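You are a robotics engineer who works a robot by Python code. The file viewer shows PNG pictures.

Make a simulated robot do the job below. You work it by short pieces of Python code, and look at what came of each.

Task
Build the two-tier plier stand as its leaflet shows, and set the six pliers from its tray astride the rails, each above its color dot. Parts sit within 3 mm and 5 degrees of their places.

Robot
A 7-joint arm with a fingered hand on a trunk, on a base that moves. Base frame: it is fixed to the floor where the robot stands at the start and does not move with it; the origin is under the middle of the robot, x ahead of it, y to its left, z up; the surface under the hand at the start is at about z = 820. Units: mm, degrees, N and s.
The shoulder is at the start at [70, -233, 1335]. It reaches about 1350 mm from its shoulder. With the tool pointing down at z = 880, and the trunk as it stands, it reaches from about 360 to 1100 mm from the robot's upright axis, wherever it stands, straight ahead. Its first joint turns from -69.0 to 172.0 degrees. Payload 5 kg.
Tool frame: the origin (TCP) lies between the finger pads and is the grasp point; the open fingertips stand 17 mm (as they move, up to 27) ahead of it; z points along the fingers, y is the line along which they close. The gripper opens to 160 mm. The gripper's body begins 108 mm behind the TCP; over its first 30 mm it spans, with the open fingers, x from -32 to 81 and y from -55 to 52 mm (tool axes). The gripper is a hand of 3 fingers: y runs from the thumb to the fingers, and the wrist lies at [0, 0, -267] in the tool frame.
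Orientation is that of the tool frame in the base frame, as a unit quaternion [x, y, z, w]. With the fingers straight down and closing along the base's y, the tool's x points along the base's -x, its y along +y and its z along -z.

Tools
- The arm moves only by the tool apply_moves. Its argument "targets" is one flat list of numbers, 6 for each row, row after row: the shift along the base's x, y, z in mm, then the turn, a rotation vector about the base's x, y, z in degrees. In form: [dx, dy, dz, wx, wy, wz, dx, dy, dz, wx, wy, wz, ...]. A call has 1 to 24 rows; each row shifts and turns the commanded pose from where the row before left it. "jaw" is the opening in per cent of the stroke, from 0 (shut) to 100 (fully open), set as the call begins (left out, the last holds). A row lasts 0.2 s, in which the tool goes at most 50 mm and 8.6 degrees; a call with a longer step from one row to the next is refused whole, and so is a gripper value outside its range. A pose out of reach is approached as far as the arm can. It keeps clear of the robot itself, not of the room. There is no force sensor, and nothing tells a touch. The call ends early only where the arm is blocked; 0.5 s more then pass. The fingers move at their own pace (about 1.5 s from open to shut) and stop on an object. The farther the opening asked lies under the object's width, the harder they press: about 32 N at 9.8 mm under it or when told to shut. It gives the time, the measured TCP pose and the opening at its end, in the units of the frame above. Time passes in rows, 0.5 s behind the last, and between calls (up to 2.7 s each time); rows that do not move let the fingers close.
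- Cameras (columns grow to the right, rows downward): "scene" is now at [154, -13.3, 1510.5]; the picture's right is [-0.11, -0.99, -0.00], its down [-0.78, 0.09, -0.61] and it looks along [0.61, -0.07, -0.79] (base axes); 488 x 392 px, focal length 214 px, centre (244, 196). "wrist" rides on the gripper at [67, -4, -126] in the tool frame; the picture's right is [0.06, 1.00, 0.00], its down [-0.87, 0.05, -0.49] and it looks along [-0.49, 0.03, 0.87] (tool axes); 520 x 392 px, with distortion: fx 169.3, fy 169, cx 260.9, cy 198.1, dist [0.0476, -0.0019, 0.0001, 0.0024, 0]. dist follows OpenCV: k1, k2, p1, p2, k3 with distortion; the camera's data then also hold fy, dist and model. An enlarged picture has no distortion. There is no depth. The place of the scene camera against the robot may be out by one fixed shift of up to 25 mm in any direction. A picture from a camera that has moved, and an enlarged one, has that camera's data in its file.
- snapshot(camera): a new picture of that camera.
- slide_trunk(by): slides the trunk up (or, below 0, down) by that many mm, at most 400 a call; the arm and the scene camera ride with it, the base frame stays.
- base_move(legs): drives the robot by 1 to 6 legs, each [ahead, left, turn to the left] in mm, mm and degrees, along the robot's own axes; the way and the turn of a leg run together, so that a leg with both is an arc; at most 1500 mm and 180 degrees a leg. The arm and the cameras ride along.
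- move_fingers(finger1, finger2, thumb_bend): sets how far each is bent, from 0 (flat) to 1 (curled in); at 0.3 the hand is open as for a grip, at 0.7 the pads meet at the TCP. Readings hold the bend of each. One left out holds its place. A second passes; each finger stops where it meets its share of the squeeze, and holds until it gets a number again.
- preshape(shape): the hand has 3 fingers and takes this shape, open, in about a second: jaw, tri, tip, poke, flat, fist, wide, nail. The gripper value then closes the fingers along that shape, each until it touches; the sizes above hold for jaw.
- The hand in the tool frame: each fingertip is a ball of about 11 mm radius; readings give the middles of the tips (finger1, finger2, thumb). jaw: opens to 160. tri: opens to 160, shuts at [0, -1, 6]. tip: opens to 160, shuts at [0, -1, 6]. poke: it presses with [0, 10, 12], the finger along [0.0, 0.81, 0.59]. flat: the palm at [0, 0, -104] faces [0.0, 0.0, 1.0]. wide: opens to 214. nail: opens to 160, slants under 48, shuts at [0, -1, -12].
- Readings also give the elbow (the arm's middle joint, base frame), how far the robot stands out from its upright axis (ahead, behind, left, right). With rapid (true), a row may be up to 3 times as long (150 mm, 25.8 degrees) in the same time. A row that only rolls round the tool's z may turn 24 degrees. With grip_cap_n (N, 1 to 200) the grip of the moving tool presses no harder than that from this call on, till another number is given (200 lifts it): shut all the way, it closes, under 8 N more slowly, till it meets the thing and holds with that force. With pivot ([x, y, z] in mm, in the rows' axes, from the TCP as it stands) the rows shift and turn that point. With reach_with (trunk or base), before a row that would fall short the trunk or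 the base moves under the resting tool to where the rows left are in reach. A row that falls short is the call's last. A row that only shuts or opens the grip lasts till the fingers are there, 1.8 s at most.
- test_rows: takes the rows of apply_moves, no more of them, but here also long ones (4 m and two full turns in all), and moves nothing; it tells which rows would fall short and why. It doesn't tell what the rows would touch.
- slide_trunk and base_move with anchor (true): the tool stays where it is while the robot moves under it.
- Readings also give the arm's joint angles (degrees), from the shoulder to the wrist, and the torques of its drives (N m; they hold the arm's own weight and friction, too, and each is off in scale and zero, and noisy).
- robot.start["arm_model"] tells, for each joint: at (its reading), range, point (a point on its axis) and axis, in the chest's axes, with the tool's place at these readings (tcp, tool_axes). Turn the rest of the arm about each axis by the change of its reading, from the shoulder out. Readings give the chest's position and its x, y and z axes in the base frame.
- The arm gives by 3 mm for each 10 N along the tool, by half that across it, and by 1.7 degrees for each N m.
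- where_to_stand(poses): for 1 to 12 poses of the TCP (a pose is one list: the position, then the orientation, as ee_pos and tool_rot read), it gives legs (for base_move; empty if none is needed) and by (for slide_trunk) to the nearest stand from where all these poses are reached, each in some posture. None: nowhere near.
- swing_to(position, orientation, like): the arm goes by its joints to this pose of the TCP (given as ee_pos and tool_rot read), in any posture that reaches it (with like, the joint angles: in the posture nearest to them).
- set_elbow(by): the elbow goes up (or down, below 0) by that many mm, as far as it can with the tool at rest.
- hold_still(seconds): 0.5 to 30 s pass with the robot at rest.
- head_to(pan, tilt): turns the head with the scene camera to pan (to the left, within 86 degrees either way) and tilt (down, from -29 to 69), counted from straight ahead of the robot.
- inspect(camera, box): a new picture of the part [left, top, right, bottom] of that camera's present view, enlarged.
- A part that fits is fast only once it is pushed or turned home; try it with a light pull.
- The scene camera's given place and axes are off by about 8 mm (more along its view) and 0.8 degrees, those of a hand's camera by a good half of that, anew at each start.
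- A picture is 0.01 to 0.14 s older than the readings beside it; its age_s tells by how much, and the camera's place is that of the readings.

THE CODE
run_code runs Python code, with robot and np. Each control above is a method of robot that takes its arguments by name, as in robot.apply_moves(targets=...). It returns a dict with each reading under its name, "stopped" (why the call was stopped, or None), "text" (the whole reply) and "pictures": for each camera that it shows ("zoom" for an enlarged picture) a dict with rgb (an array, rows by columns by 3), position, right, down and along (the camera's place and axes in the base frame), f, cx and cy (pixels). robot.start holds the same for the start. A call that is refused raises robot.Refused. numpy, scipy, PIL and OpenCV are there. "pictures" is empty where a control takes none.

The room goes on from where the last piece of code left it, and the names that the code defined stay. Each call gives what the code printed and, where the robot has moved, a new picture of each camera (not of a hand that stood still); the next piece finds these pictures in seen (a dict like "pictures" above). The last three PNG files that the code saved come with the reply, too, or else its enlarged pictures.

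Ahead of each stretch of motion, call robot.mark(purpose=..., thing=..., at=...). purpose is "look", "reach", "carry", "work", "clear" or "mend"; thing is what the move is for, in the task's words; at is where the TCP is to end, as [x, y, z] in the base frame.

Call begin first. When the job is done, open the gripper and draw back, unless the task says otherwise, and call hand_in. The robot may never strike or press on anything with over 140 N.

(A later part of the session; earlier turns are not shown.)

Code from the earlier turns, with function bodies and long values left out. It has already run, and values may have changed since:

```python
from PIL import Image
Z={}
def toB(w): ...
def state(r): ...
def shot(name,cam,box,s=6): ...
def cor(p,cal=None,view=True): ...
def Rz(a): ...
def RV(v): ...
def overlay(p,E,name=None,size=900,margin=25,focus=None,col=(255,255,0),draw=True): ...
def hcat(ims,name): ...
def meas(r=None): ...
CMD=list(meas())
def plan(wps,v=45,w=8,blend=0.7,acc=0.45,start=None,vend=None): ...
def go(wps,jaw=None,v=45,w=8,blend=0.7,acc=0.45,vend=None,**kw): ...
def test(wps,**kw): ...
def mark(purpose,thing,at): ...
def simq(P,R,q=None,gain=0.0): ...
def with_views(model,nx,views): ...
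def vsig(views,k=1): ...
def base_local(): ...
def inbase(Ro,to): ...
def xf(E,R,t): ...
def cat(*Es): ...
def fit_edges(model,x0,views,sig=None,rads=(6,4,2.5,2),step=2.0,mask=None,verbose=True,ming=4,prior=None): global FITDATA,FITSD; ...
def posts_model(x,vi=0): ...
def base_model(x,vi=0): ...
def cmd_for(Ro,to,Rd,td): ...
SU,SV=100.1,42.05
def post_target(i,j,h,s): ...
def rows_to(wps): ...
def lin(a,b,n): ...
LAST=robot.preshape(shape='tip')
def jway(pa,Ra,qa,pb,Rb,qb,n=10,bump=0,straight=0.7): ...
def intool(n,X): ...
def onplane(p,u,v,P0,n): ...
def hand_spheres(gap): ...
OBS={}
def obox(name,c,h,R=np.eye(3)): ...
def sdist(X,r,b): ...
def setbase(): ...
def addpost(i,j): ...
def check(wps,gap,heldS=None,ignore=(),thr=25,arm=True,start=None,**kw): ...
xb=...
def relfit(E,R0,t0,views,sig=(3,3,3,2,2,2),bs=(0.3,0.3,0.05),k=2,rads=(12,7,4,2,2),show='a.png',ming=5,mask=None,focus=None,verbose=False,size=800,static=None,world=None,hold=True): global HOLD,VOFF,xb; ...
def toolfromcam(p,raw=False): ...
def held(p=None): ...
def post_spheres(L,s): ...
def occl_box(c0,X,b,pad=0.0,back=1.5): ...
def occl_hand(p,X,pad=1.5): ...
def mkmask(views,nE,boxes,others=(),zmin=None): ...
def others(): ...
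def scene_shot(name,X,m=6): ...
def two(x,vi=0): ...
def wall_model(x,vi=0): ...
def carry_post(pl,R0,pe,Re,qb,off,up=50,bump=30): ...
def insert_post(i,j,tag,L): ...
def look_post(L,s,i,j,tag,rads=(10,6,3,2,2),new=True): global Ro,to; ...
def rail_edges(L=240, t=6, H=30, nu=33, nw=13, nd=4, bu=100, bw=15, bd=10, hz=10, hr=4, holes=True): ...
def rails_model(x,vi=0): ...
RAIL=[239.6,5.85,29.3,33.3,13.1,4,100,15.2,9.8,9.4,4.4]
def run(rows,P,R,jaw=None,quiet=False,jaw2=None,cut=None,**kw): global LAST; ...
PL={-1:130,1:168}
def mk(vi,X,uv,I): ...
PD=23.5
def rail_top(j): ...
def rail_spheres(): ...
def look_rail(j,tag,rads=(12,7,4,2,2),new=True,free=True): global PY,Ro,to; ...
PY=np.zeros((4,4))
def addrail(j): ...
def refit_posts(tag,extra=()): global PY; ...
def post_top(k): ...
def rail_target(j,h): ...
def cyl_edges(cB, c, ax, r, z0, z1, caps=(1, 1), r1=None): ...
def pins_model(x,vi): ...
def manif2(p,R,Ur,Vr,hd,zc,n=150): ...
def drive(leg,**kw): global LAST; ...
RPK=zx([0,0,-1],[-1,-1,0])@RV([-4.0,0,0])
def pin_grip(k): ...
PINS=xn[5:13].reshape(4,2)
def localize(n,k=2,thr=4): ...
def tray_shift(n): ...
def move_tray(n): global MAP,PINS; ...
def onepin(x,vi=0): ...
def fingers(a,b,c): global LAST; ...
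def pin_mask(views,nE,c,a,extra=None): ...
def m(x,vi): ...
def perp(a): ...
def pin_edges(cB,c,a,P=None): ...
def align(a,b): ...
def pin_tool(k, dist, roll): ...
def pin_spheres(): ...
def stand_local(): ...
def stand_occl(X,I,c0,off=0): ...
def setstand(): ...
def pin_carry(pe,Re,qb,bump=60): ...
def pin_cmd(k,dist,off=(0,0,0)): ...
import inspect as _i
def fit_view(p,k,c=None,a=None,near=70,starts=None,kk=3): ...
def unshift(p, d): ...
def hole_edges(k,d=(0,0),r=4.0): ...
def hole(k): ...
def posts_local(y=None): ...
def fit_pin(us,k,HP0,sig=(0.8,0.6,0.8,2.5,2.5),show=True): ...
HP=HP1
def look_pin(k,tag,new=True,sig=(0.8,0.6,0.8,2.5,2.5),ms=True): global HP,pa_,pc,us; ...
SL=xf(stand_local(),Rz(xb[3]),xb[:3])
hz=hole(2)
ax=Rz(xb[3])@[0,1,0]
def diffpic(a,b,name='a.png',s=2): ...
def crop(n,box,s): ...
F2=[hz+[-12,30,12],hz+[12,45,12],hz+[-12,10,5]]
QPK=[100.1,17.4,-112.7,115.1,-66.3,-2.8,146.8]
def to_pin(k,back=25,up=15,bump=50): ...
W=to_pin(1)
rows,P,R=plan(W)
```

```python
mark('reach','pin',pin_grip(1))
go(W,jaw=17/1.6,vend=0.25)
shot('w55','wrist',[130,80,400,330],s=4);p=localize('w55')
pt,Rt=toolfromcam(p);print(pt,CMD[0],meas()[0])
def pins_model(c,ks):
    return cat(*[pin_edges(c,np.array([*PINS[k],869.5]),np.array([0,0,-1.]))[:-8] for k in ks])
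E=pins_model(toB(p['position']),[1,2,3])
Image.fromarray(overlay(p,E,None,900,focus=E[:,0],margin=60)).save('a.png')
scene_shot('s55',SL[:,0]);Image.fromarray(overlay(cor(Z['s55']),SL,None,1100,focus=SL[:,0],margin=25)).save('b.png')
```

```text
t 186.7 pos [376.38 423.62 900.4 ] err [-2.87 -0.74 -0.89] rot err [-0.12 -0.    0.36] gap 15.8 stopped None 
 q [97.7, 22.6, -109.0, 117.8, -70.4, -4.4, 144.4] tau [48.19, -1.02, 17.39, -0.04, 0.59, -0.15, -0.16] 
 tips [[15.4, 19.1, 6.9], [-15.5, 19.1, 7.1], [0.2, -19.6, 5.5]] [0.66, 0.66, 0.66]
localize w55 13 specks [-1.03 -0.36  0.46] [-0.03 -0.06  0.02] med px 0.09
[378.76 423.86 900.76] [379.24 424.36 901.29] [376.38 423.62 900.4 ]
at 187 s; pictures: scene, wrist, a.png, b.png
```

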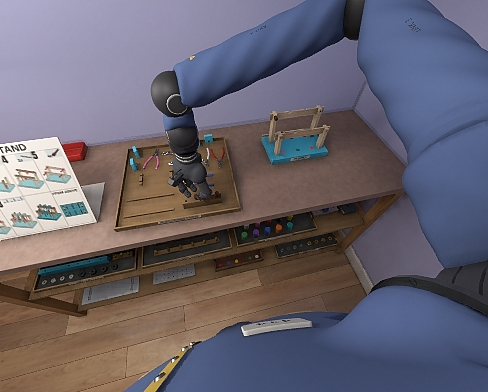

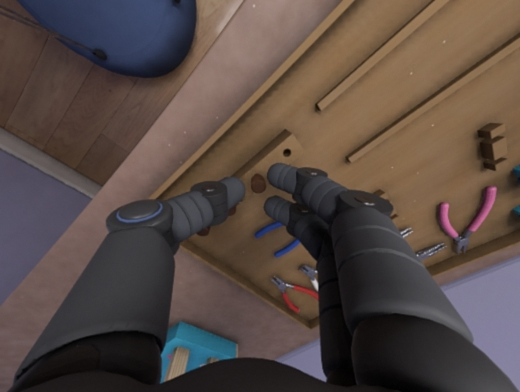

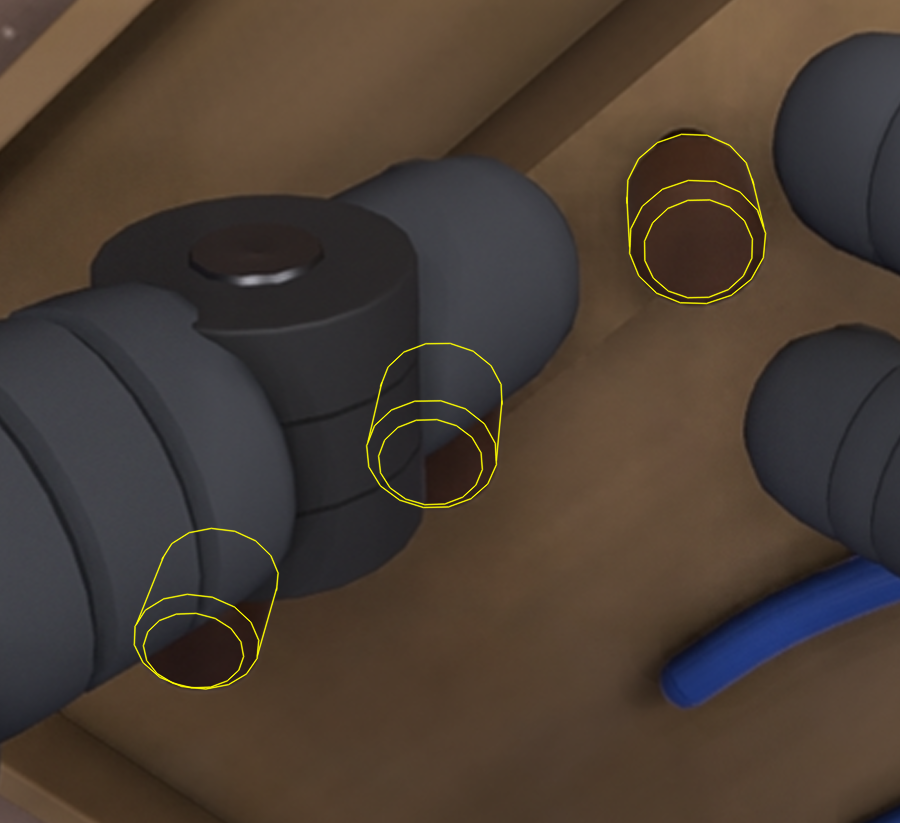

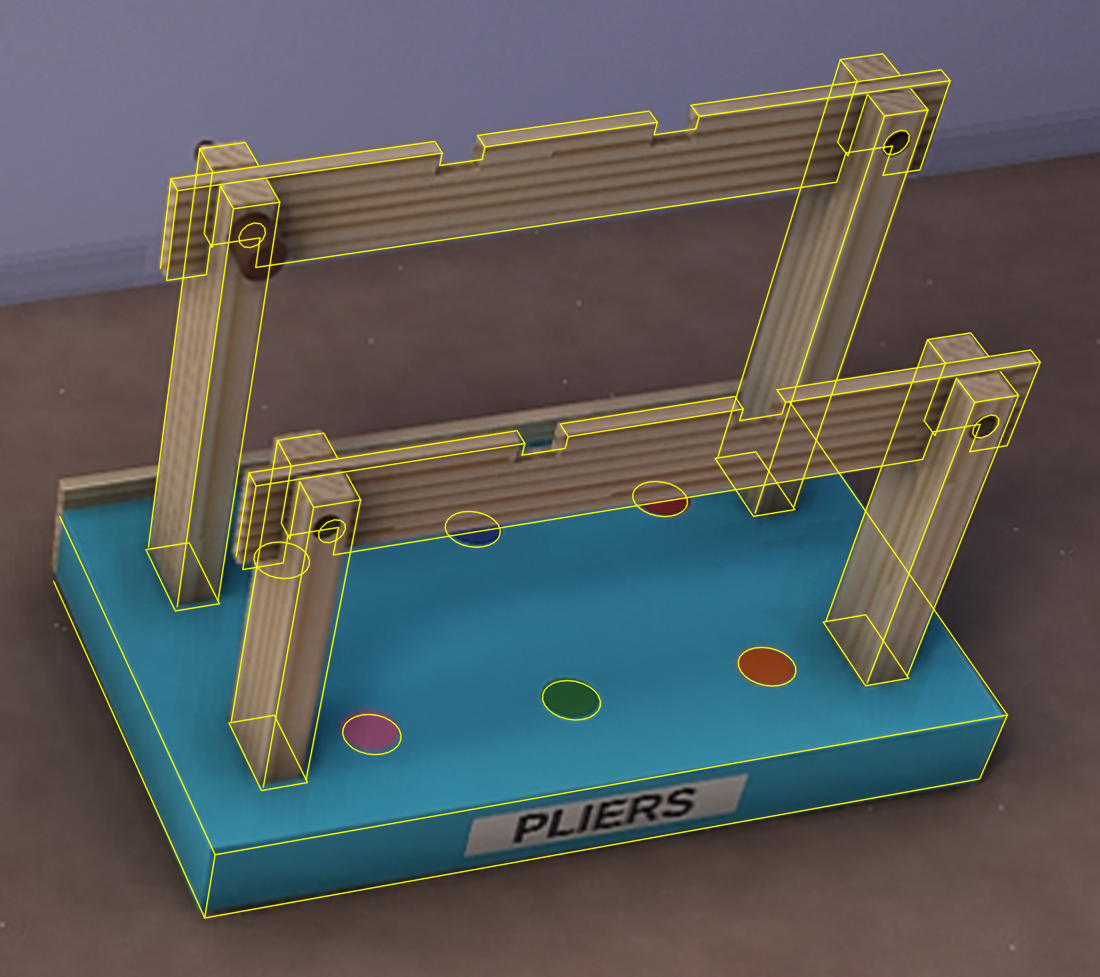

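```python
def pick_pin(k,tag,off):
    pg=pin_grip(k)+off
    go([(pg,RPK)],v=10)
    fingers(0.7,0.7,0.7)
    shot('w'+tag+'g','wrist',[175,115,345,335],s=6)
    mark('carry','pin',hole({1:3,2:0,3:1}[k])-[0,17,0])
    go([(CMD[0]+[0,0,52],RPK)],v=14)
    OBS.pop('pin%d'%k,None)
    shot('w'+tag,'wrist',[175,115,345,335],s=6)
pick_pin(1,'56',(CMD[0]-pt)*[1,1,0.5])
p=cor(Z['w56']);pt,Rt=toolfromcam(p);c=pt+Rt@HP[0];a=Rt@HP[1]
scene_shot('s56',[c+[-40,-40,-50],c+[40,40,40]])
hcat([overlay(q,pin_edges(toB(q['position']),c,a),None,700,focus=[c-a*20,c+a*48,c+[15,15,0],c-[15,15,0]],margin=25) for q in(p,cor(Z['s56']))],'a.png')
```

```text
t 187.8 pos [379.1  425.34 885.2 ] err [-0.62  0.47 -0.36] rot err [-0.12 -0.    0.36] gap 15.8 stopped None 
 q [96.4, 22.6, -109.5, 117.2, -69.9, -5.7, 143.6] tau [49.19, -0.17, 16.98, 2.0, 0.5, -0.2, -0.23] 
 tips [[15.4, 19.1, 6.9], [-15.5, 19.1, 7.1], [0.2, -19.6, 5.5]] [0.66, 0.66, 0.66]
t 188.8 pos [379.3  425.09 885.4 ] err [-0.42  0.23 -0.16] rot err [-0.12 -0.    0.36] gap 11.0 stopped None 
 q [96.5, 22.7, -109.5, 117.3, -69.9, -5.7, 143.7] tau [49.21, -0.46, 18.06, 0.59, 0.2, -0.29, -0.15] 
 tips [[15.0, 10.3, 6.1], [-14.5, 9.6, 7.1], [-0.2, -11.0, 4.9]] [0.7, 0.71, 0.7]
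t 190.4 pos [380.73 423.61 937.9 ] err [ 1.01 -1.26  0.34] rot err [-0.13  0.    0.13] gap 10.5 stopped None 
 q [100.5, 23.2, -107.2, 119.0, -71.8, -1.2, 145.3] tau [48.12, -0.17, 16.08, -0.39, 0.1, -0.14, -0.11] 
 tips [[15.0, 10.3, 6.1], [-14.7, 8.8, 4.5], [-0.4, -10.7, 5.2]] [0.7, 0.71, 0.7]
at 190 s; pictures: scene, wrist, a.png
```

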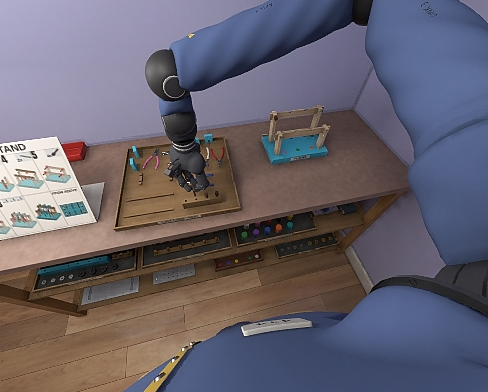

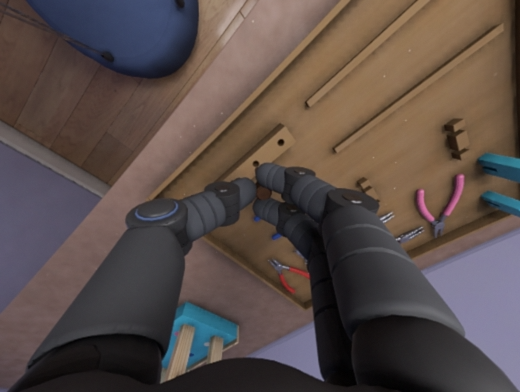

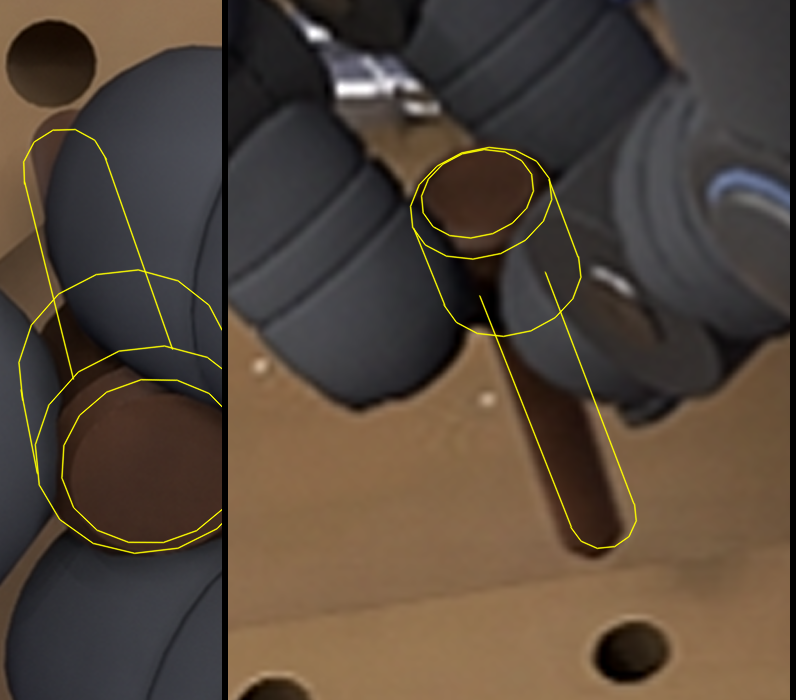

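```python
def hp_free(tag):
    global HP
    vs=[localize('w'+tag),localize('s'+tag)];pt,Rt=toolfromcam(vs[0]);c0_=pt+Rt@HP[0];a0=Rt@HP[1];nE=len(pin_edges(np.zeros(3),c0_,a0));e1,e2=perp(a0)
    pp=lambda x:(c0_+x[:3],RV(e1*x[3]+e2*x[4])@a0)
    M=lambda x,vi:xf(pin_edges(toB(vs[vi]['position']),*pp(x)),np.eye(3),x[5:8]*vi)
    best=None
    for s in [(0,0),(2.5,0),(-2.5,0),(0,2.5),(0,-2.5)]:
        xs=np.r_[0,0,0,s,0,0,0]
        x=fit_edges(M,xs,vs,sig=[.7,.7,.7,50,50,.6,.6,.6],rads=(6,3,2,2),ming=2,step=0.8,mask=pin_mask(vs,nE,*pp(xs)),verbose=False,prior=lambda x:x[3:5]/3)
        sc=sum((d[4]*np.exp(-(e/0.7)**2)).sum() for d,e in zip(*FITDATA) if d is not None)
        if best is None or sc>best[0]: best=(sc,x)
    x=best[1];c,a=pp(x);HP=(Rt.T@(c-pt),Rt.T@a);print(best,HP)
    hcat([overlay(q,M(x,i),None,700,focus=[c-a*20,c+a*48,c+[15,15,0],c-[15,15,0]],margin=45) for i,q in enumerate(vs)],'a.png')
hp_free('56')
```

```text
localize w56 14 specks [-0.02 -0.12  0.01] [ 0.02 -0.01 -0.03] med px 0.07
localize s56 4 specks [-0.01  0.23 -0.05] [ 0.02  0.01 -0.  ] med px 0.07
(np.float64(173.5321241619703), array([-0.44,  0.23,  0.72, -2.49, -0.49,  0.19,  0.05, -0.07])) (array([ 0.89,  6.27, 15.62]), array([ 0.01, -0.11,  0.99]))
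at 190 s; pictures: a.png
```

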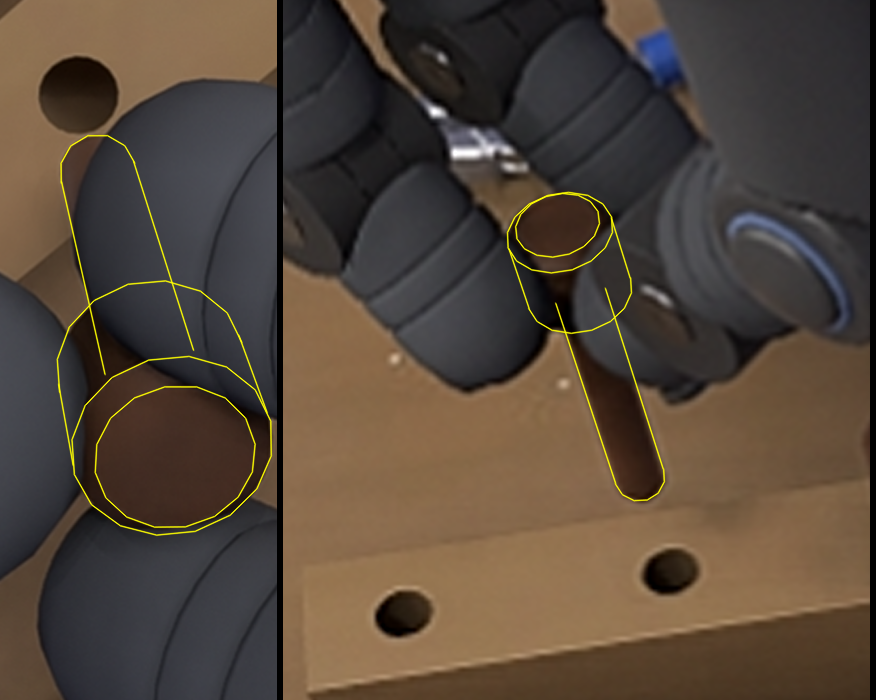

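```python
def ptop(k,y):
    i,j=[(-1,-1),(1,-1),(-1,1),(1,1)][k];return RV(y[k,:3])@[0,0,PL[j]]+[i*SU,j*SV,-PD+y[k,3]]
RO={-1:np.array([0.3,-.2,0.]),1:np.array([0.4,-.2,0.])}
def rail_pose(j,y=None,ro=None):
    y=PY if y is None else y;a,b=ptop(1+j,y),ptop(2+j,y);R=align(np.array([1.,0,0]),(b-a)/np.linalg.norm(b-a))@RV([(y[1+j,0]+y[2+j,0])/2,0,0])
    return (a+b)/2+(RO[j] if ro is None else ro),R
def stand_local(y=None,ro=None):
    y=PY if y is None else y;E=rail_edges(*RAIL,holes=False);out=[base_local(),posts_local(y)]
    for j in(-1,1):
        c,R=rail_pose(j,y,None if ro is None else ro[(j+1)//2]);out.append(xf(E,R,c))
    return cat(*out)
def fit_stand(views,vk=1,sb=(1,1,0.3),sl=0.4,show=True,apply=True,hand=False):
    global xb,PY
    n=3+8+6
    def parts(x):
        y=PY.copy();y[:,:2]+=x[3:11].reshape(4,2);return y,np.array([RO[-1],RO[1]])+x[11:17].reshape(2,3)
    M0=lambda x,vi:xf(stand_local(*parts(x)),Rz(xb[3]+x[2]),xb[:3]+[x[0],x[1],0]);M=with_views(M0,n,views)
    def mask(vi,X,uv,I):
        p=views[vi];bad=stand_occl(X,I,toB(p['position']),0)
        if hand or p['cam']=='wrist': bad|=occl_hand(p,X,1.5)
        return ~bad
    x=fit_edges(M,np.zeros(n+6*len(views)),views,sig=np.r_[sb,[sl,sl*0.5]*4,[.3,.2,.15]*2,vsig(views,vk)],rads=(6,3,2,2),ming=2.5,step=1.5,mask=mask,verbose=False)
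    y,ro=parts(x);print('base',x[:3],'leans',y[:,:2].ravel(),'rails',ro.ravel(),'views',x[n:],[(len(e),round(float(np.median(abs(e))),2)) for e in FITDATA[1]])
    if show: hcat([overlay(p,M(x,i),None,1100 if len(views)==1 else 750,focus=M(x,i)[:,0],margin=25) for i,p in enumerate(views)],'b.png')
    if apply:
        xb=xb+np.r_[x[0],x[1],0,x[2],np.zeros(10)];PY=y;RO[-1],RO[1]=ro;setstand()
    return x
q=localize('s55');x=fit_stand([q],vk=0.3);print(xb[:4],[hole(k) for k in range(4)])
```

```text
localize s55 7 specks [-0.22  0.09  0.05] [-0.   -0.01  0.01] med px 0.12
base [ 0.48  1.9  -0.75] leans [ 0.29 -0.18  0.04 -0.02  0.42 -0.23  0.13  0.04] rails [ 0.2   0.16  0.16  0.07 -0.   -0.05] views [ 0.02  0.08 -0.29 -0.03  0.   -0.  ] [(2735, 0.25)]
[841.03 654.62 848.7    0.84] [array([741.39, 595.45, 945.55]), array([941.92, 598.96, 945.22]), array([739.9 , 678.96, 983.86]), array([940.84, 682.76, 983.52])]
at 190 s; pictures: b.png
```

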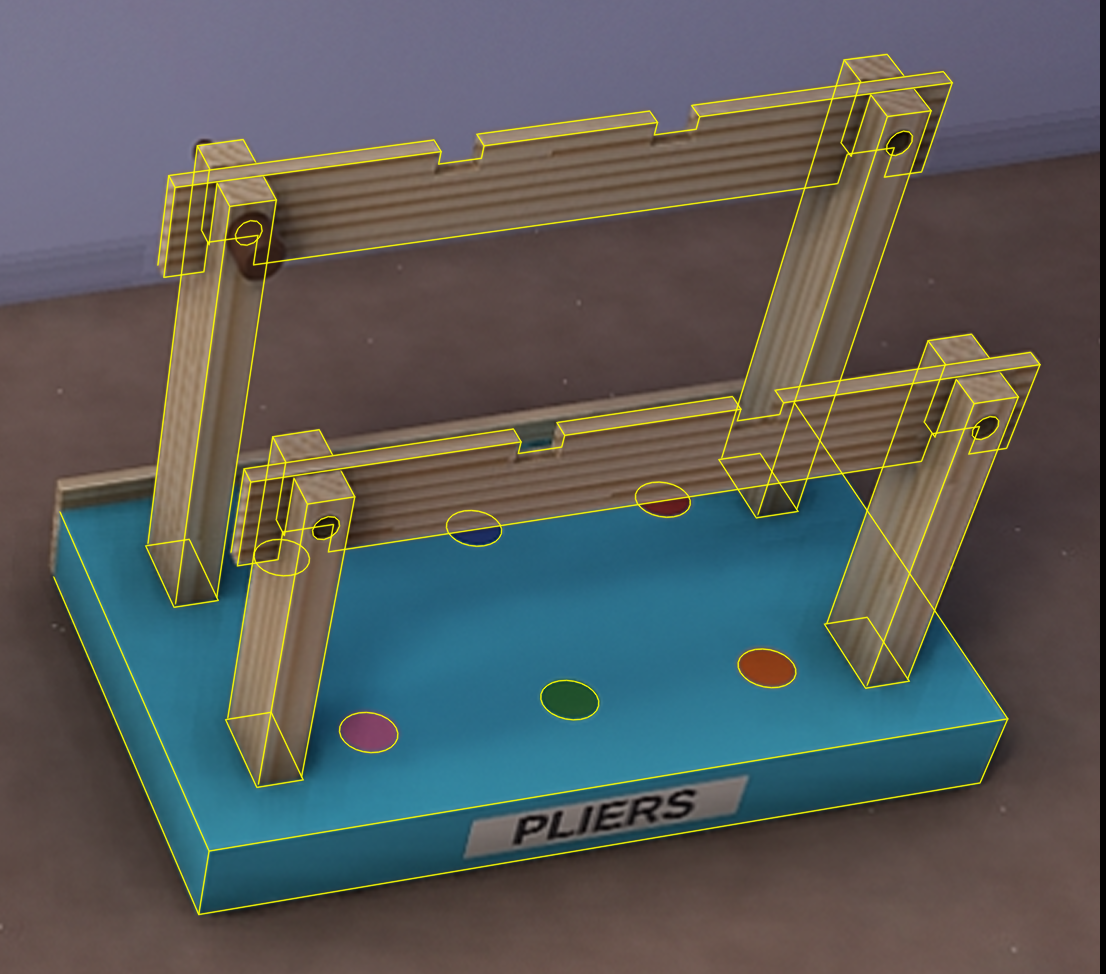

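```python
obox('spin2',hole(2)+Rz(xb[3])@[0,15,0],[7,29,7],Rz(xb[3]))
for roll in(0,5,10,15,22):
    pe,Re=pin_tool(3,56,roll);ph,_=pin_tool(3,3,roll);lat=Re@np.array([15.2,-17.5,0]);print(roll,end=' ')
    check([(ph,Re)],11,thr=20,start=[pe,Re]);check([(ph-[0,18,0]+lat,Re),(ph-[0,11,0]+lat,Re)],22,thr=20,start=[ph-[0,18,0],Re])
pe,Re=pin_tool(3,56,8);pe=pe+[0,0,2]
for qb in([63,65,-115,124,73,-44,133],[26.5,57.8,-71.6,121.9,71.9,-33.9,93.7]):
    W=pin_carry(pe,Re,qb);check(W,11,heldS=pin_spheres(),thr=40);rows,P,R=plan(W);print(simq(P,R)[::3].round(0));t=test(W)
```

```text
0 3 rows; nearest (mm,row,part): {'srail-1': (1.6, 0.25, 2), 'post1-1': (2.2, 0.25, 2), 'post11': (3.9, 3, 2), 'srail1': (12.4, 3, 3)}
2 rows; nearest (mm,row,part): {'srail-1': (8.5, 0.25, 12), 'post1-1': (13.1, 0.25, 2), 'post11': (13.3, 2, 2)}
5 3 rows; nearest (mm,row,part): {'srail-1': (3.1, 0.25, 2), 'post1-1': (3.4, 0.75, 2), 'post11': (4.1, 3, 2), 'srail1': (12.4, 3, 3)}
2 rows; nearest (mm,row,part): {'srail-1': (9.2, 0.25, 13), 'post11': (13.3, 2, 2), 'post1-1': (14.9, 0.25, 2)}
10 3 rows; nearest (mm,row,part): {'srail-1': (-0.8, 2, 13), 'post11': (4.5, 3, 2), 'post1-1': (4.7, 0.75, 2), 'srail1': (12.4, 3, 3)}
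2 rows; nearest (mm,row,part): {'srail-1': (3.1, 0.25, 13), 'post11': (13.3, 2, 2), 'post1-1': (16.7, 0.25, 2)}
15 3 rows; nearest (mm,row,part): {'srail-1': (-6.8, 2.5, 13), 'post11': (4.8, 3, 1), 'post1-1': (6.1, 0.75, 2), 'srail1': (12.4, 3, 3)}
2 rows; nearest (mm,row,part): {'srail-1': (-2.6, 0.25, 13), 'post11': (13.3, 2, 2), 'post1-1': (18.1, 0.25, 2)}
22 3 rows; nearest (mm,row,part): {'srail-1': (-15.0, 2.5, 13), 'post11': (5.0, 3, 1), 'post1-1': (8.2, 0.75, 2), 'srail1': (12.4, 3, 3)}
2 rows; nearest (mm,row,part): {'srail-1': (-10.2, 0.25, 13), 'post11': (13.3, 2, 2), 'post1-1': (20.0, 0.5, 2)}
23 rows; nearest (mm,row,part): {'srail-1': (5.5, 23, 2), 'post1-1': (6.0, 23, 2), 'post11': (12.9, 23, 99), 'block': (21.6, 0.25, 99), 'pin2': (21.6, 1.25, 99), 'srail1': (24.9, 23, 99)}
[[ 100.   27. -106.  120.  -70.   -1.  144.    1. 1406.]
 [  94.   48.  -98.  125.  -58.    1.  137.    1. 1352.]
 [  86.   66.  -94.  127.  -40.    4.  135.    1. 1310.]
 [  77.   79.  -94.  128.  -19.    3.  136.    1. 1297.]
 [  69.   87.  -97.  129.    6.   -3.  139.    1. 1301.]
 [  62.   89. -102.  129.   30.  -13.  140.    1. 1301.]
 [  56.   86. -106.  126.   56.  -26.  137.    1. 1278.]
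 [  55.   79. -106.  118.   66.  -34.  138.    1. 1239.]]
23 rows: every row is in reach
fingertips at the last pose, as now bent (base frame): [[1023.0, -472.0, 999.0], [1023.0, -475.0, 969.0], [1014.0, -456.0, 982.0]]
24 rows; nearest (mm,row,part): {'srail-1': (5.5, 24, 2), 'post1-1': (6.0, 24, 2), 'post11': (12.9, 24, 99), 'block': (21.2, 0.25, 99), 'pin2': (23.6, 1.25, 99), 'srail1': (24.9, 24, 99)}
[[  99.   27. -106.  119.  -70.   -1.  144.    1. 1405.]
 [  93.   46.  -98.  123.  -58.    4.  136.    1. 1348.]
 [  85.   62.  -93.  125.  -41.    9.  135.    1. 1302.]
 [  76.   75.  -92.  126.  -20.    9.  138.    1. 1284.]
 [  67.   83.  -94.  128.    2.    3.  143.    1. 1289.]
 [  60.   88.  -98.  129.   24.   -8.  145.    1. 1295.]
 [  54.   87. -102.  128.   47.  -22.  141.    1. 1284.]
 [  51.   81. -103.  122.   68.  -34.  135.    1. 1247.]]
24 rows: every row is in reach
fingertips at the last pose, as now bent (base frame): [[1023.0, -472.0, 1000.0], [1023.0, -475.0, 970.0], [1014.0, -457.0, 982.0]]
at 190 s; pictures: scene, wrist
```

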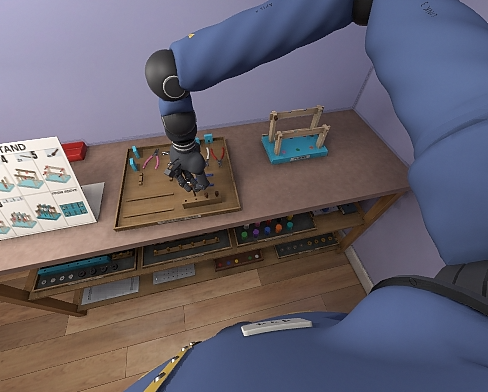

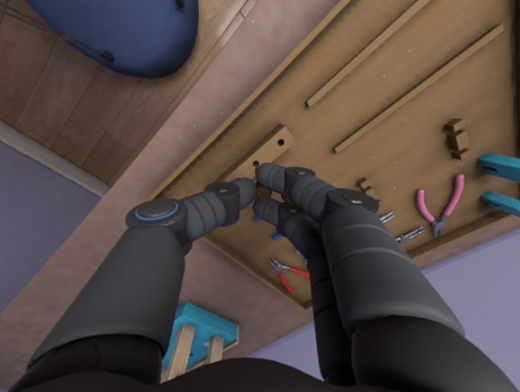

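```python
def pin_carry(pe,Re,qb,bump=60,up=35):
    pm=pe+[0,-55,up]
    return jway(CMD[0]+[0,0,20],CMD[1],LAST['joint angles'],pm,Re,qb,n=10,bump=bump,straight=0.8)+[(pe+[0,-12,up*0.35],Re),(pe,Re)]
pe,Re=pin_tool(3,56,6);pe=pe+[0,0,3.0]
W=pin_carry(pe,Re,[63,65,-115,124,73,-44,133]);check(W,11,heldS=pin_spheres(),thr=40,vend=0.2)
mark('carry','pin',pin_tool(3,3,6)[0])
go(W,vend=0.2)
look_pin(3,'57')
```

```text
24 rows; nearest (mm,row,part): {'srail-1': (6.1, 24, 2), 'post1-1': (6.5, 24, 2), 'post11': (12.9, 24, 99), 'block': (21.7, 0.25, 99), 'pin2': (21.8, 1.25, 99), 'srail1': (24.9, 24, 99)}
t 195.7 pos [933.78 610.07 984.7 ] err [-0.3  -1.73 -0.26] rot err [-0.29  0.16  0.14] gap 9.8 stopped None 
 q [65.0, 78.2, -116.4, 117.7, 66.5, -36.1, 141.2] tau [22.88, 17.12, 14.78, 7.09, 2.89, 0.87, 0.18] 
 tips [[15.0, 10.3, 6.1], [-14.7, 8.8, 4.5], [-0.4, -10.7, 5.2]] [0.7, 0.71, 0.7]
wrist [-0.53  1.08  0.4  -0.12 -0.    0.08] 759 0.38
scene [-0.14  0.59  0.41 -0.09 -0.01 -0.01] 2454 0.26
(np.float64(145.45425417553247), array([ 0.75,  1.3 , -0.22, -0.41, -0.46]), [(66, 0.41), (186, 0.19)], array([0.04, 0.19, 0.09, 0.15, 0.08]))
tip [  2.18 -12.48   0.88] shoulder [  1.89 -56.28   1.29] axis deg [ 0.4  -0.56] HP [ 0.61  6.87 16.98] [ 0.   -0.1   0.99]
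at 196 s; pictures: scene, wrist, a.png
```

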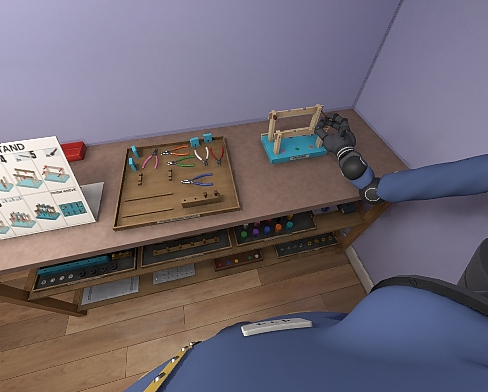

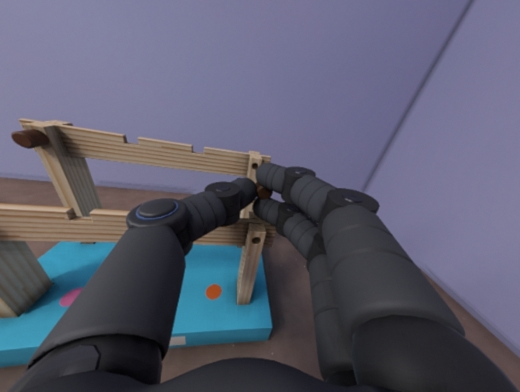

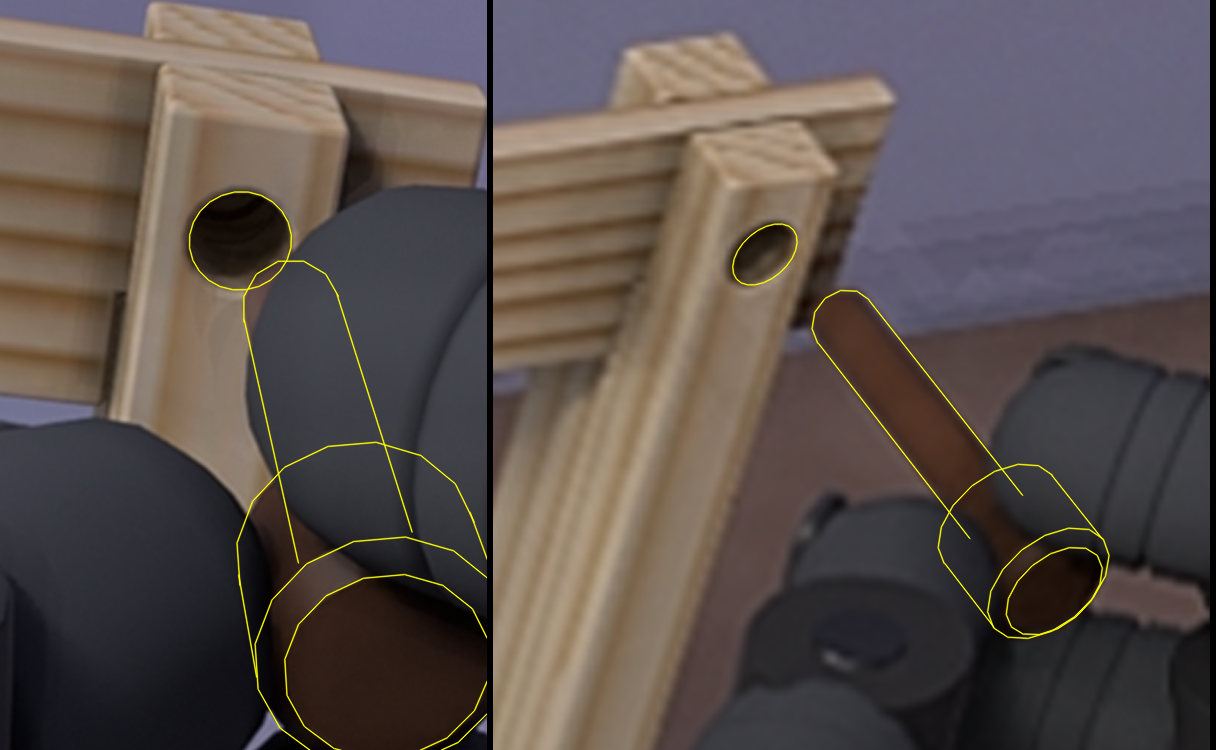

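```python
mark('work','pin',pin_cmd(3,3)[0])
p0,R0=pin_cmd(3,49);p1,R1=pin_cmd(3,36)
go([(p0,R0),(p1,R1)],v=5)
look_pin(3,'58')
```

```text
t 197.2 pos [931.46 633.34 983.1 ] err [-0.54  1.36 -0.43] rot err [-0.46  0.1   0.18] gap 9.8 stopped None 
 q [65.3, 76.9, -115.3, 115.3, 64.4, -36.0, 143.1] tau [25.38, 14.98, 15.99, 6.5, 2.8, 0.74, 0.01] 
 tips [[15.0, 10.3, 6.1], [-14.7, 8.8, 4.5], [-0.4, -10.7, 5.2]] [0.7, 0.71, 0.7]
wrist [-0.4   0.98 -0.77 -0.09 -0.07  0.04] 641 0.54
scene [ 0.21  0.38  0.32 -0.08  0.    0.  ] 2392 0.26
(np.float64(119.59510942656276), array([-0.36, -0.44,  0.53,  1.03,  1.29]), [(95, 0.64), (158, 0.25)], array([0.05, 0.2 , 0.1 , 0.27, 0.15]))
tip [-1.99  9.5   1.29] shoulder [ -1.   -34.28   0.72] axis deg [-1.37  0.79] HP [ 1.17  6.61 16.51] [ 0.02 -0.12  0.99]
at 197 s; pictures: scene, wrist, a.png
```

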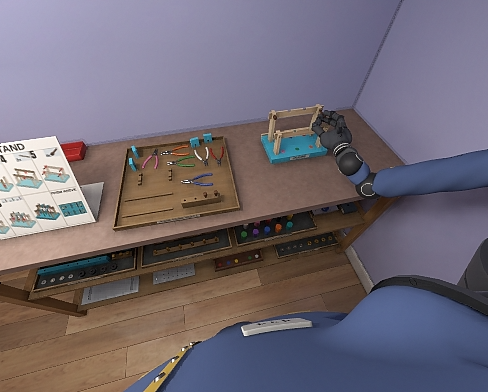

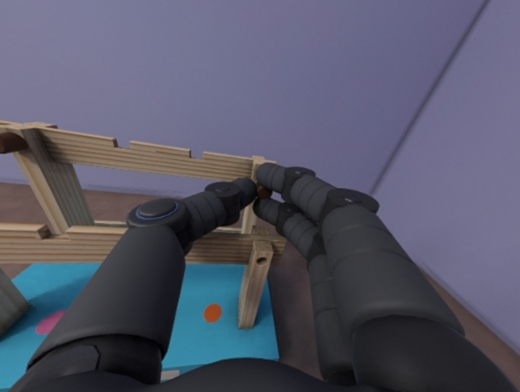

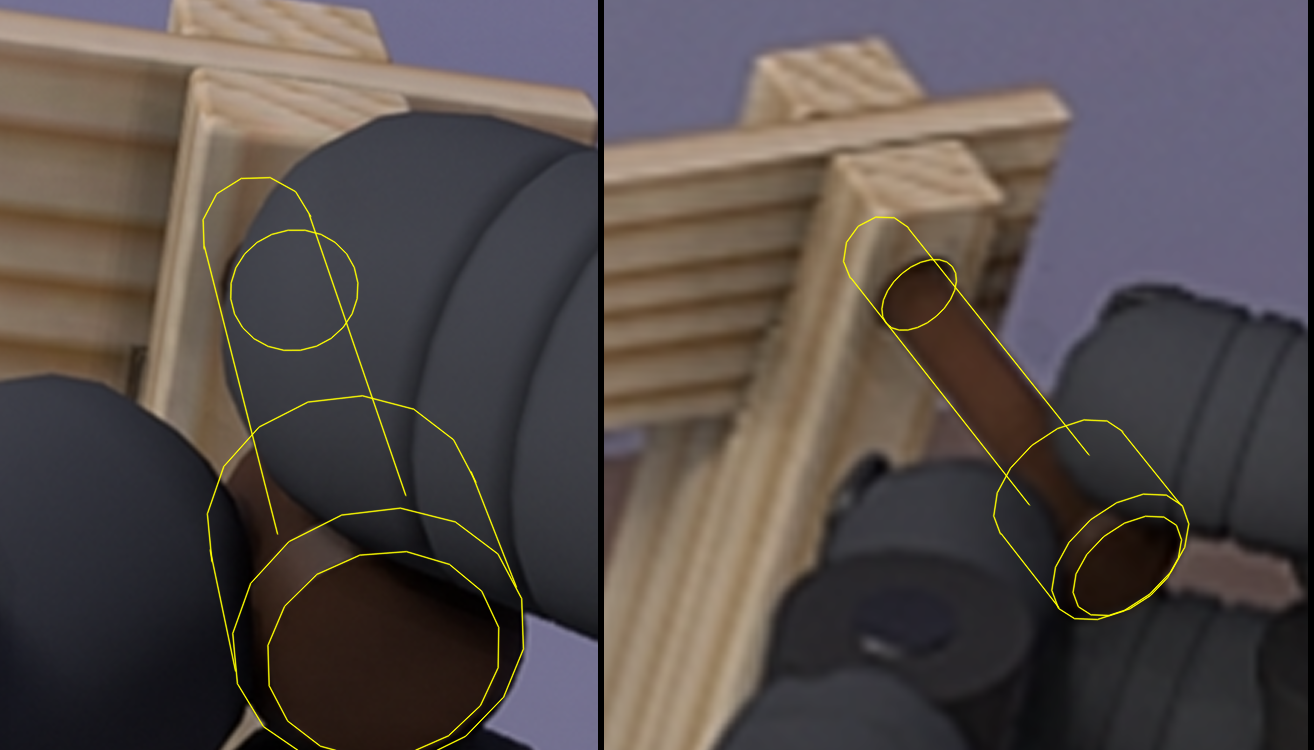

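```python
ax=Rz(xb[3])@[0,1,0]
go([(CMD[0]+ax*28.3+[0.5,0,-0.2],CMD[1])],v=6,vend=0.3)
SL=xf(stand_local(),Rz(xb[3]),xb[:3]);scene_shot('s59',SL[:,0]);hz=hole(3)
F=[hz+[-22,10,14],hz+[25,45,14],hz+[-22,-15,-25],hz+[15,-25,-15]]
hcat([overlay(cor(Z[n]),SL,None,650,focus=F,margin=8) for n in['s57','s59']],'a.png')
```

```text
t 198.9 pos [932.17 660.72 983.9 ] err [0.09 0.44 0.57] rot err [-0.48  0.02  0.1 ] gap 9.8 stopped None 
 q [65.8, 75.5, -113.7, 112.5, 61.2, -36.6, 145.7] tau [26.94, 16.5, 14.77, 7.62, 3.07, 0.67, -0.22] 
 tips [[15.0, 10.3, 6.1], [-14.7, 8.8, 4.5], [-0.4, -10.7, 5.2]] [0.7, 0.71, 0.7]
at 199 s; pictures: scene, wrist, a.png
```

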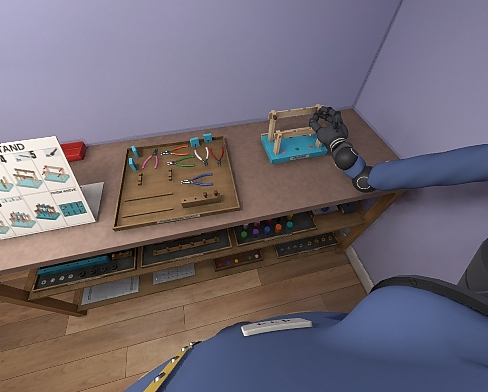

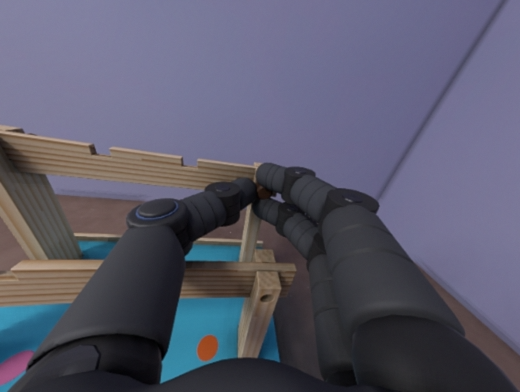

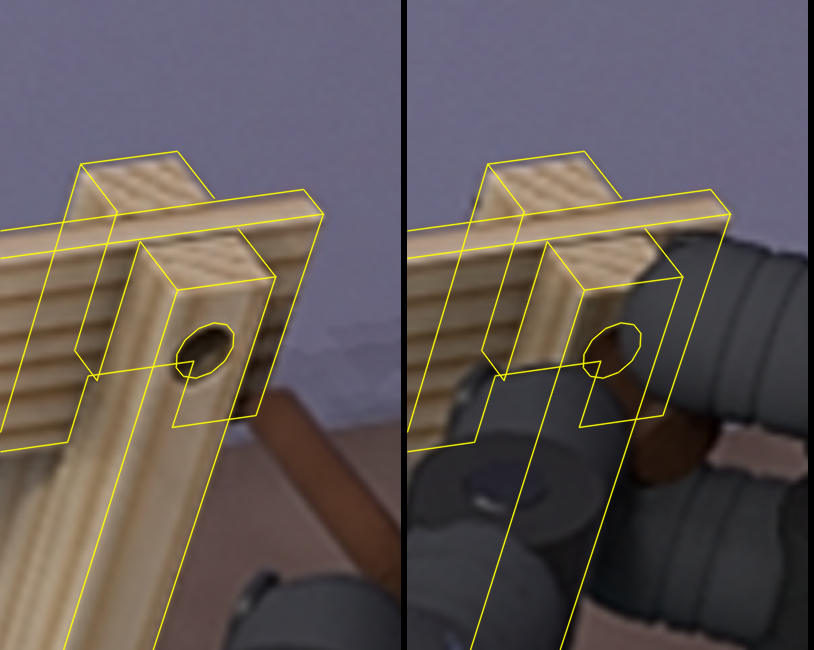

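```python
def push_pin(k,d,over=0.3,f=(-14.7,23.3,7.3)):
    ax=Rz(xb[3])@[0,1,0];R=CMD[1];f=np.array(f);lat=R@(HP[0]-f);lat-=ax*(lat@ax)
    back=14+12.5+(f-HP[0])@HP[1]   # TCP travel back from the grip to fingertip-on-head
    p0=CMD[0].copy();pA=p0-ax*(back+3);pH=p0-ax*(back-d-over)+lat
    print('back',back,'lat',lat);mark('work','pin',pH)
    r1=plan([(pA+lat*0.05,R),(pA+lat,R),(pH,R)],v=8,blend=0.45,vend=0.3)
    run(np.r_[np.zeros((1,6)),r1[0]],np.r_[[p0],r1[1]],np.r_[[R],r1[2]],jaw=24/1.6)
    return r1
f_=np.array((-14.7,23.3,7.3));print(14+12.5+(f_-HP[0])@HP[1])
HP=(np.array([0.61,6.87,16.98]),np.array([0.0,-0.1,0.995]))
r1=push_pin(3,6.4)
scene_shot('s60',SL[:,0])
hcat([overlay(cor(Z[n]),SL,None,650,focus=F,margin=8) for n in['s59','s60']],'a.png')
```

```text
14.980235889702687
back 15.2254 lat [-16.86  -0.25  13.63]
t 202.1 pos [913.97 652.16 995.4 ] err [-1.37  0.66 -1.57] rot err [-0.02  0.13  0.02] gap 24.9 stopped None 
 q [67.5, 75.4, -115.2, 115.2, 63.3, -38.1, 142.8] tau [27.59, 13.7, 16.38, 5.18, 2.99, 0.79, 0.12] 
 tips [[15.0, 23.5, 5.9], [-14.7, 21.9, 6.4], [-0.2, -24.1, 5.5]] [0.64, 0.64, 0.64]
at 202 s; pictures: scene, wrist, a.png
```

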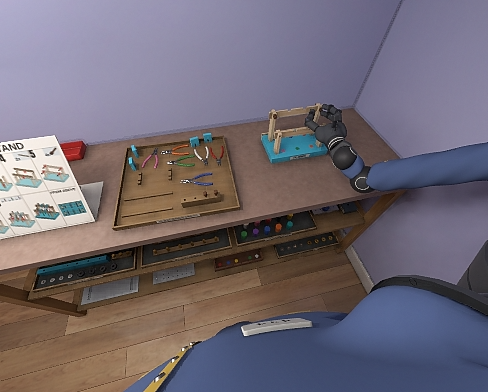

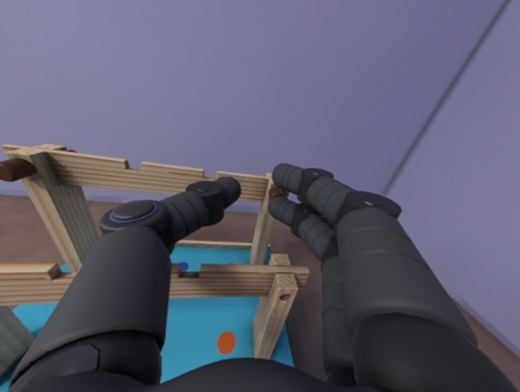

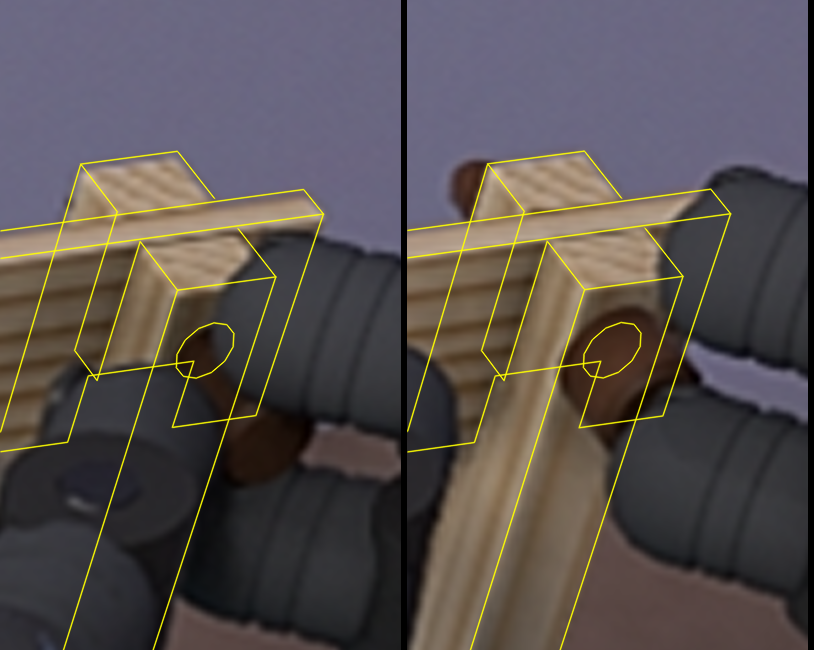

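```python
def pin_gap(k,views,name='a.png'):
    Rb=Rz(xb[3]);ax=Rb@[0,1,0];hz=hole(k);kk=k;n1=len(posts_local())//4
    PE=xf(posts_local(PY)[k*n1:(k+1)*n1-12],Rb,xb[:3]);top=hz[2]-45
    PE=PE.copy();PE[:,:2,2]=np.maximum(PE[:,:2,2],top);PE=PE[np.linalg.norm(PE[:,0]-PE[:,1],axis=1)>1]
    nE=len(pin_edges(np.zeros(3),hz,ax));pp=lambda x:hz+Rb@[x[1],-x[0],x[2]-0.35]
    M=lambda x,vi:xf(cat(pin_edges(toB(views[vi]['position']),pp(x),ax),PE),np.eye(3),x[3+3*vi:6+3*vi])
    j=(-1,1)[k>1];i=(-1,1)[k%2]
    def extra(vi,X,uv,I,c0):
        Xp=X+(c0-X)/np.linalg.norm(c0-X,axis=1)[:,None]*0.5
        return ((I<nE)&occl_box(c0,X,OBS['post%d%d'%(i,j)],0.8,-1)&((X-hz)@ax>0))|occl_box(c0,X,OBS['srail%d'%j],0.8,-1)
    x=fit_edges(M,np.zeros(3+3*len(views)),views,sig=[4,.2,.2]+[1.5]*3*len(views),rads=(5,3,2,2),ming=2,step=0.7,mask=pin_mask(views,nE,hz,ax,extra),verbose=False)
    print('pin',k,'gap %.2f +- %.2f'%(x[0],FITSD[0]),x[1:],[(int((d[0]<nE).sum()),round(float(np.median(abs(e))),2)) for d,e in zip(*FITDATA)])
    return hcat([overlay(p,M(x,i),None,600,focus=[hz-ax*16,hz+ax*46,hz+[12,0,12],hz-[12,0,12]],margin=15) for i,p in enumerate(views)],name)
pin_gap(3,[cor(Z['s60'])],'a.png');pin_gap(2,[cor(Z['s60'])],'b.png');
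```

```text
pin 3 gap -1.09 +- 0.28 [-0.2  -0.18 -0.14 -1.07 -0.04] [(78, 0.29)]
pin 2 gap -0.06 +- 0.29 [-0.11 -0.06  0.58  0.46 -1.21] [(123, 0.3)]
at 202 s; pictures: a.png, b.png
```

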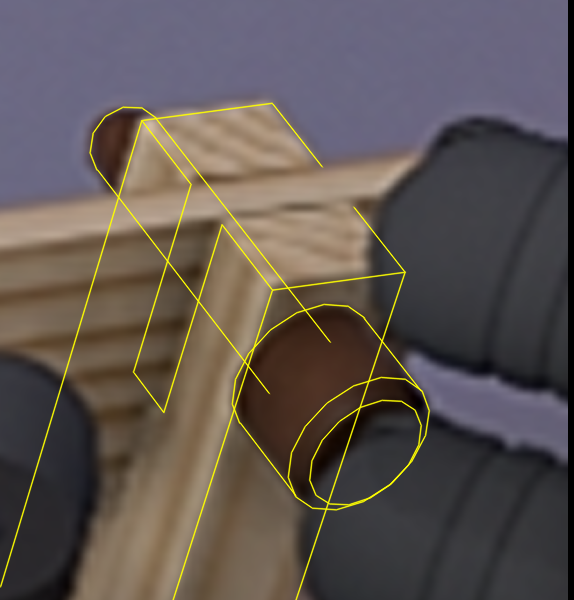

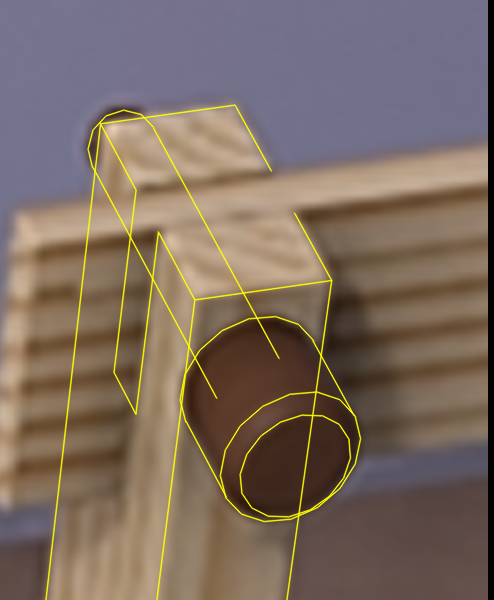

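```python
obox('spin3',hole(3)+Rz(xb[3])@[0,15,0],[7,29,7],Rz(xb[3]))
W=to_pin(2,back=25,up=30,bump=55);check(W,24,thr=40,vend=0.25)
rows,P,R=plan(W,vend=0.25);S=simq(P,R);print(S[::3].round(0));t=test(W)
```

```text
24 rows; nearest (mm,row,part): {'spin3': (6.2, 0.25, 2), 'pin2': (9.5, 24, 1), 'pin3': (11.2, 24, 3), 'post11': (20.6, 0.25, 2), 'srail-1': (21.5, 0.25, 12), 'post1-1': (23.7, 0.25, 2), 'block': (24.9, 24, 3), 'srail1': (28.5, 0.25, 3)}
[[  68.   76. -115.  117.   63.  -38.  142.    1. 1245.]
 [  74.   83. -115.  123.   43.  -27.  144.    1. 1278.]
 [  81.   85. -113.  126.   19.  -13.  143.    1. 1295.]
 [  89.   82. -110.  126.   -4.   -3.  140.    1. 1306.]
 [  96.   73. -109.  126.  -24.    2.  136.    1. 1330.]
 [ 101.   59. -109.  126.  -42.    3.  135.    1. 1374.]
 [ 106.   40. -112.  124.  -57.    2.  139.    1. 1431.]
 [ 105.   25. -115.  121.  -66.   -0.  144.    1. 1445.]]
23 rows: every row is in reach
fingertips at the last pose, as now bent (base frame): [[571.0, -103.0, 897.0], [600.0, -110.0, 897.0], [575.0, -152.0, 895.0]]
at 202 s; pictures: scene, wrist
```

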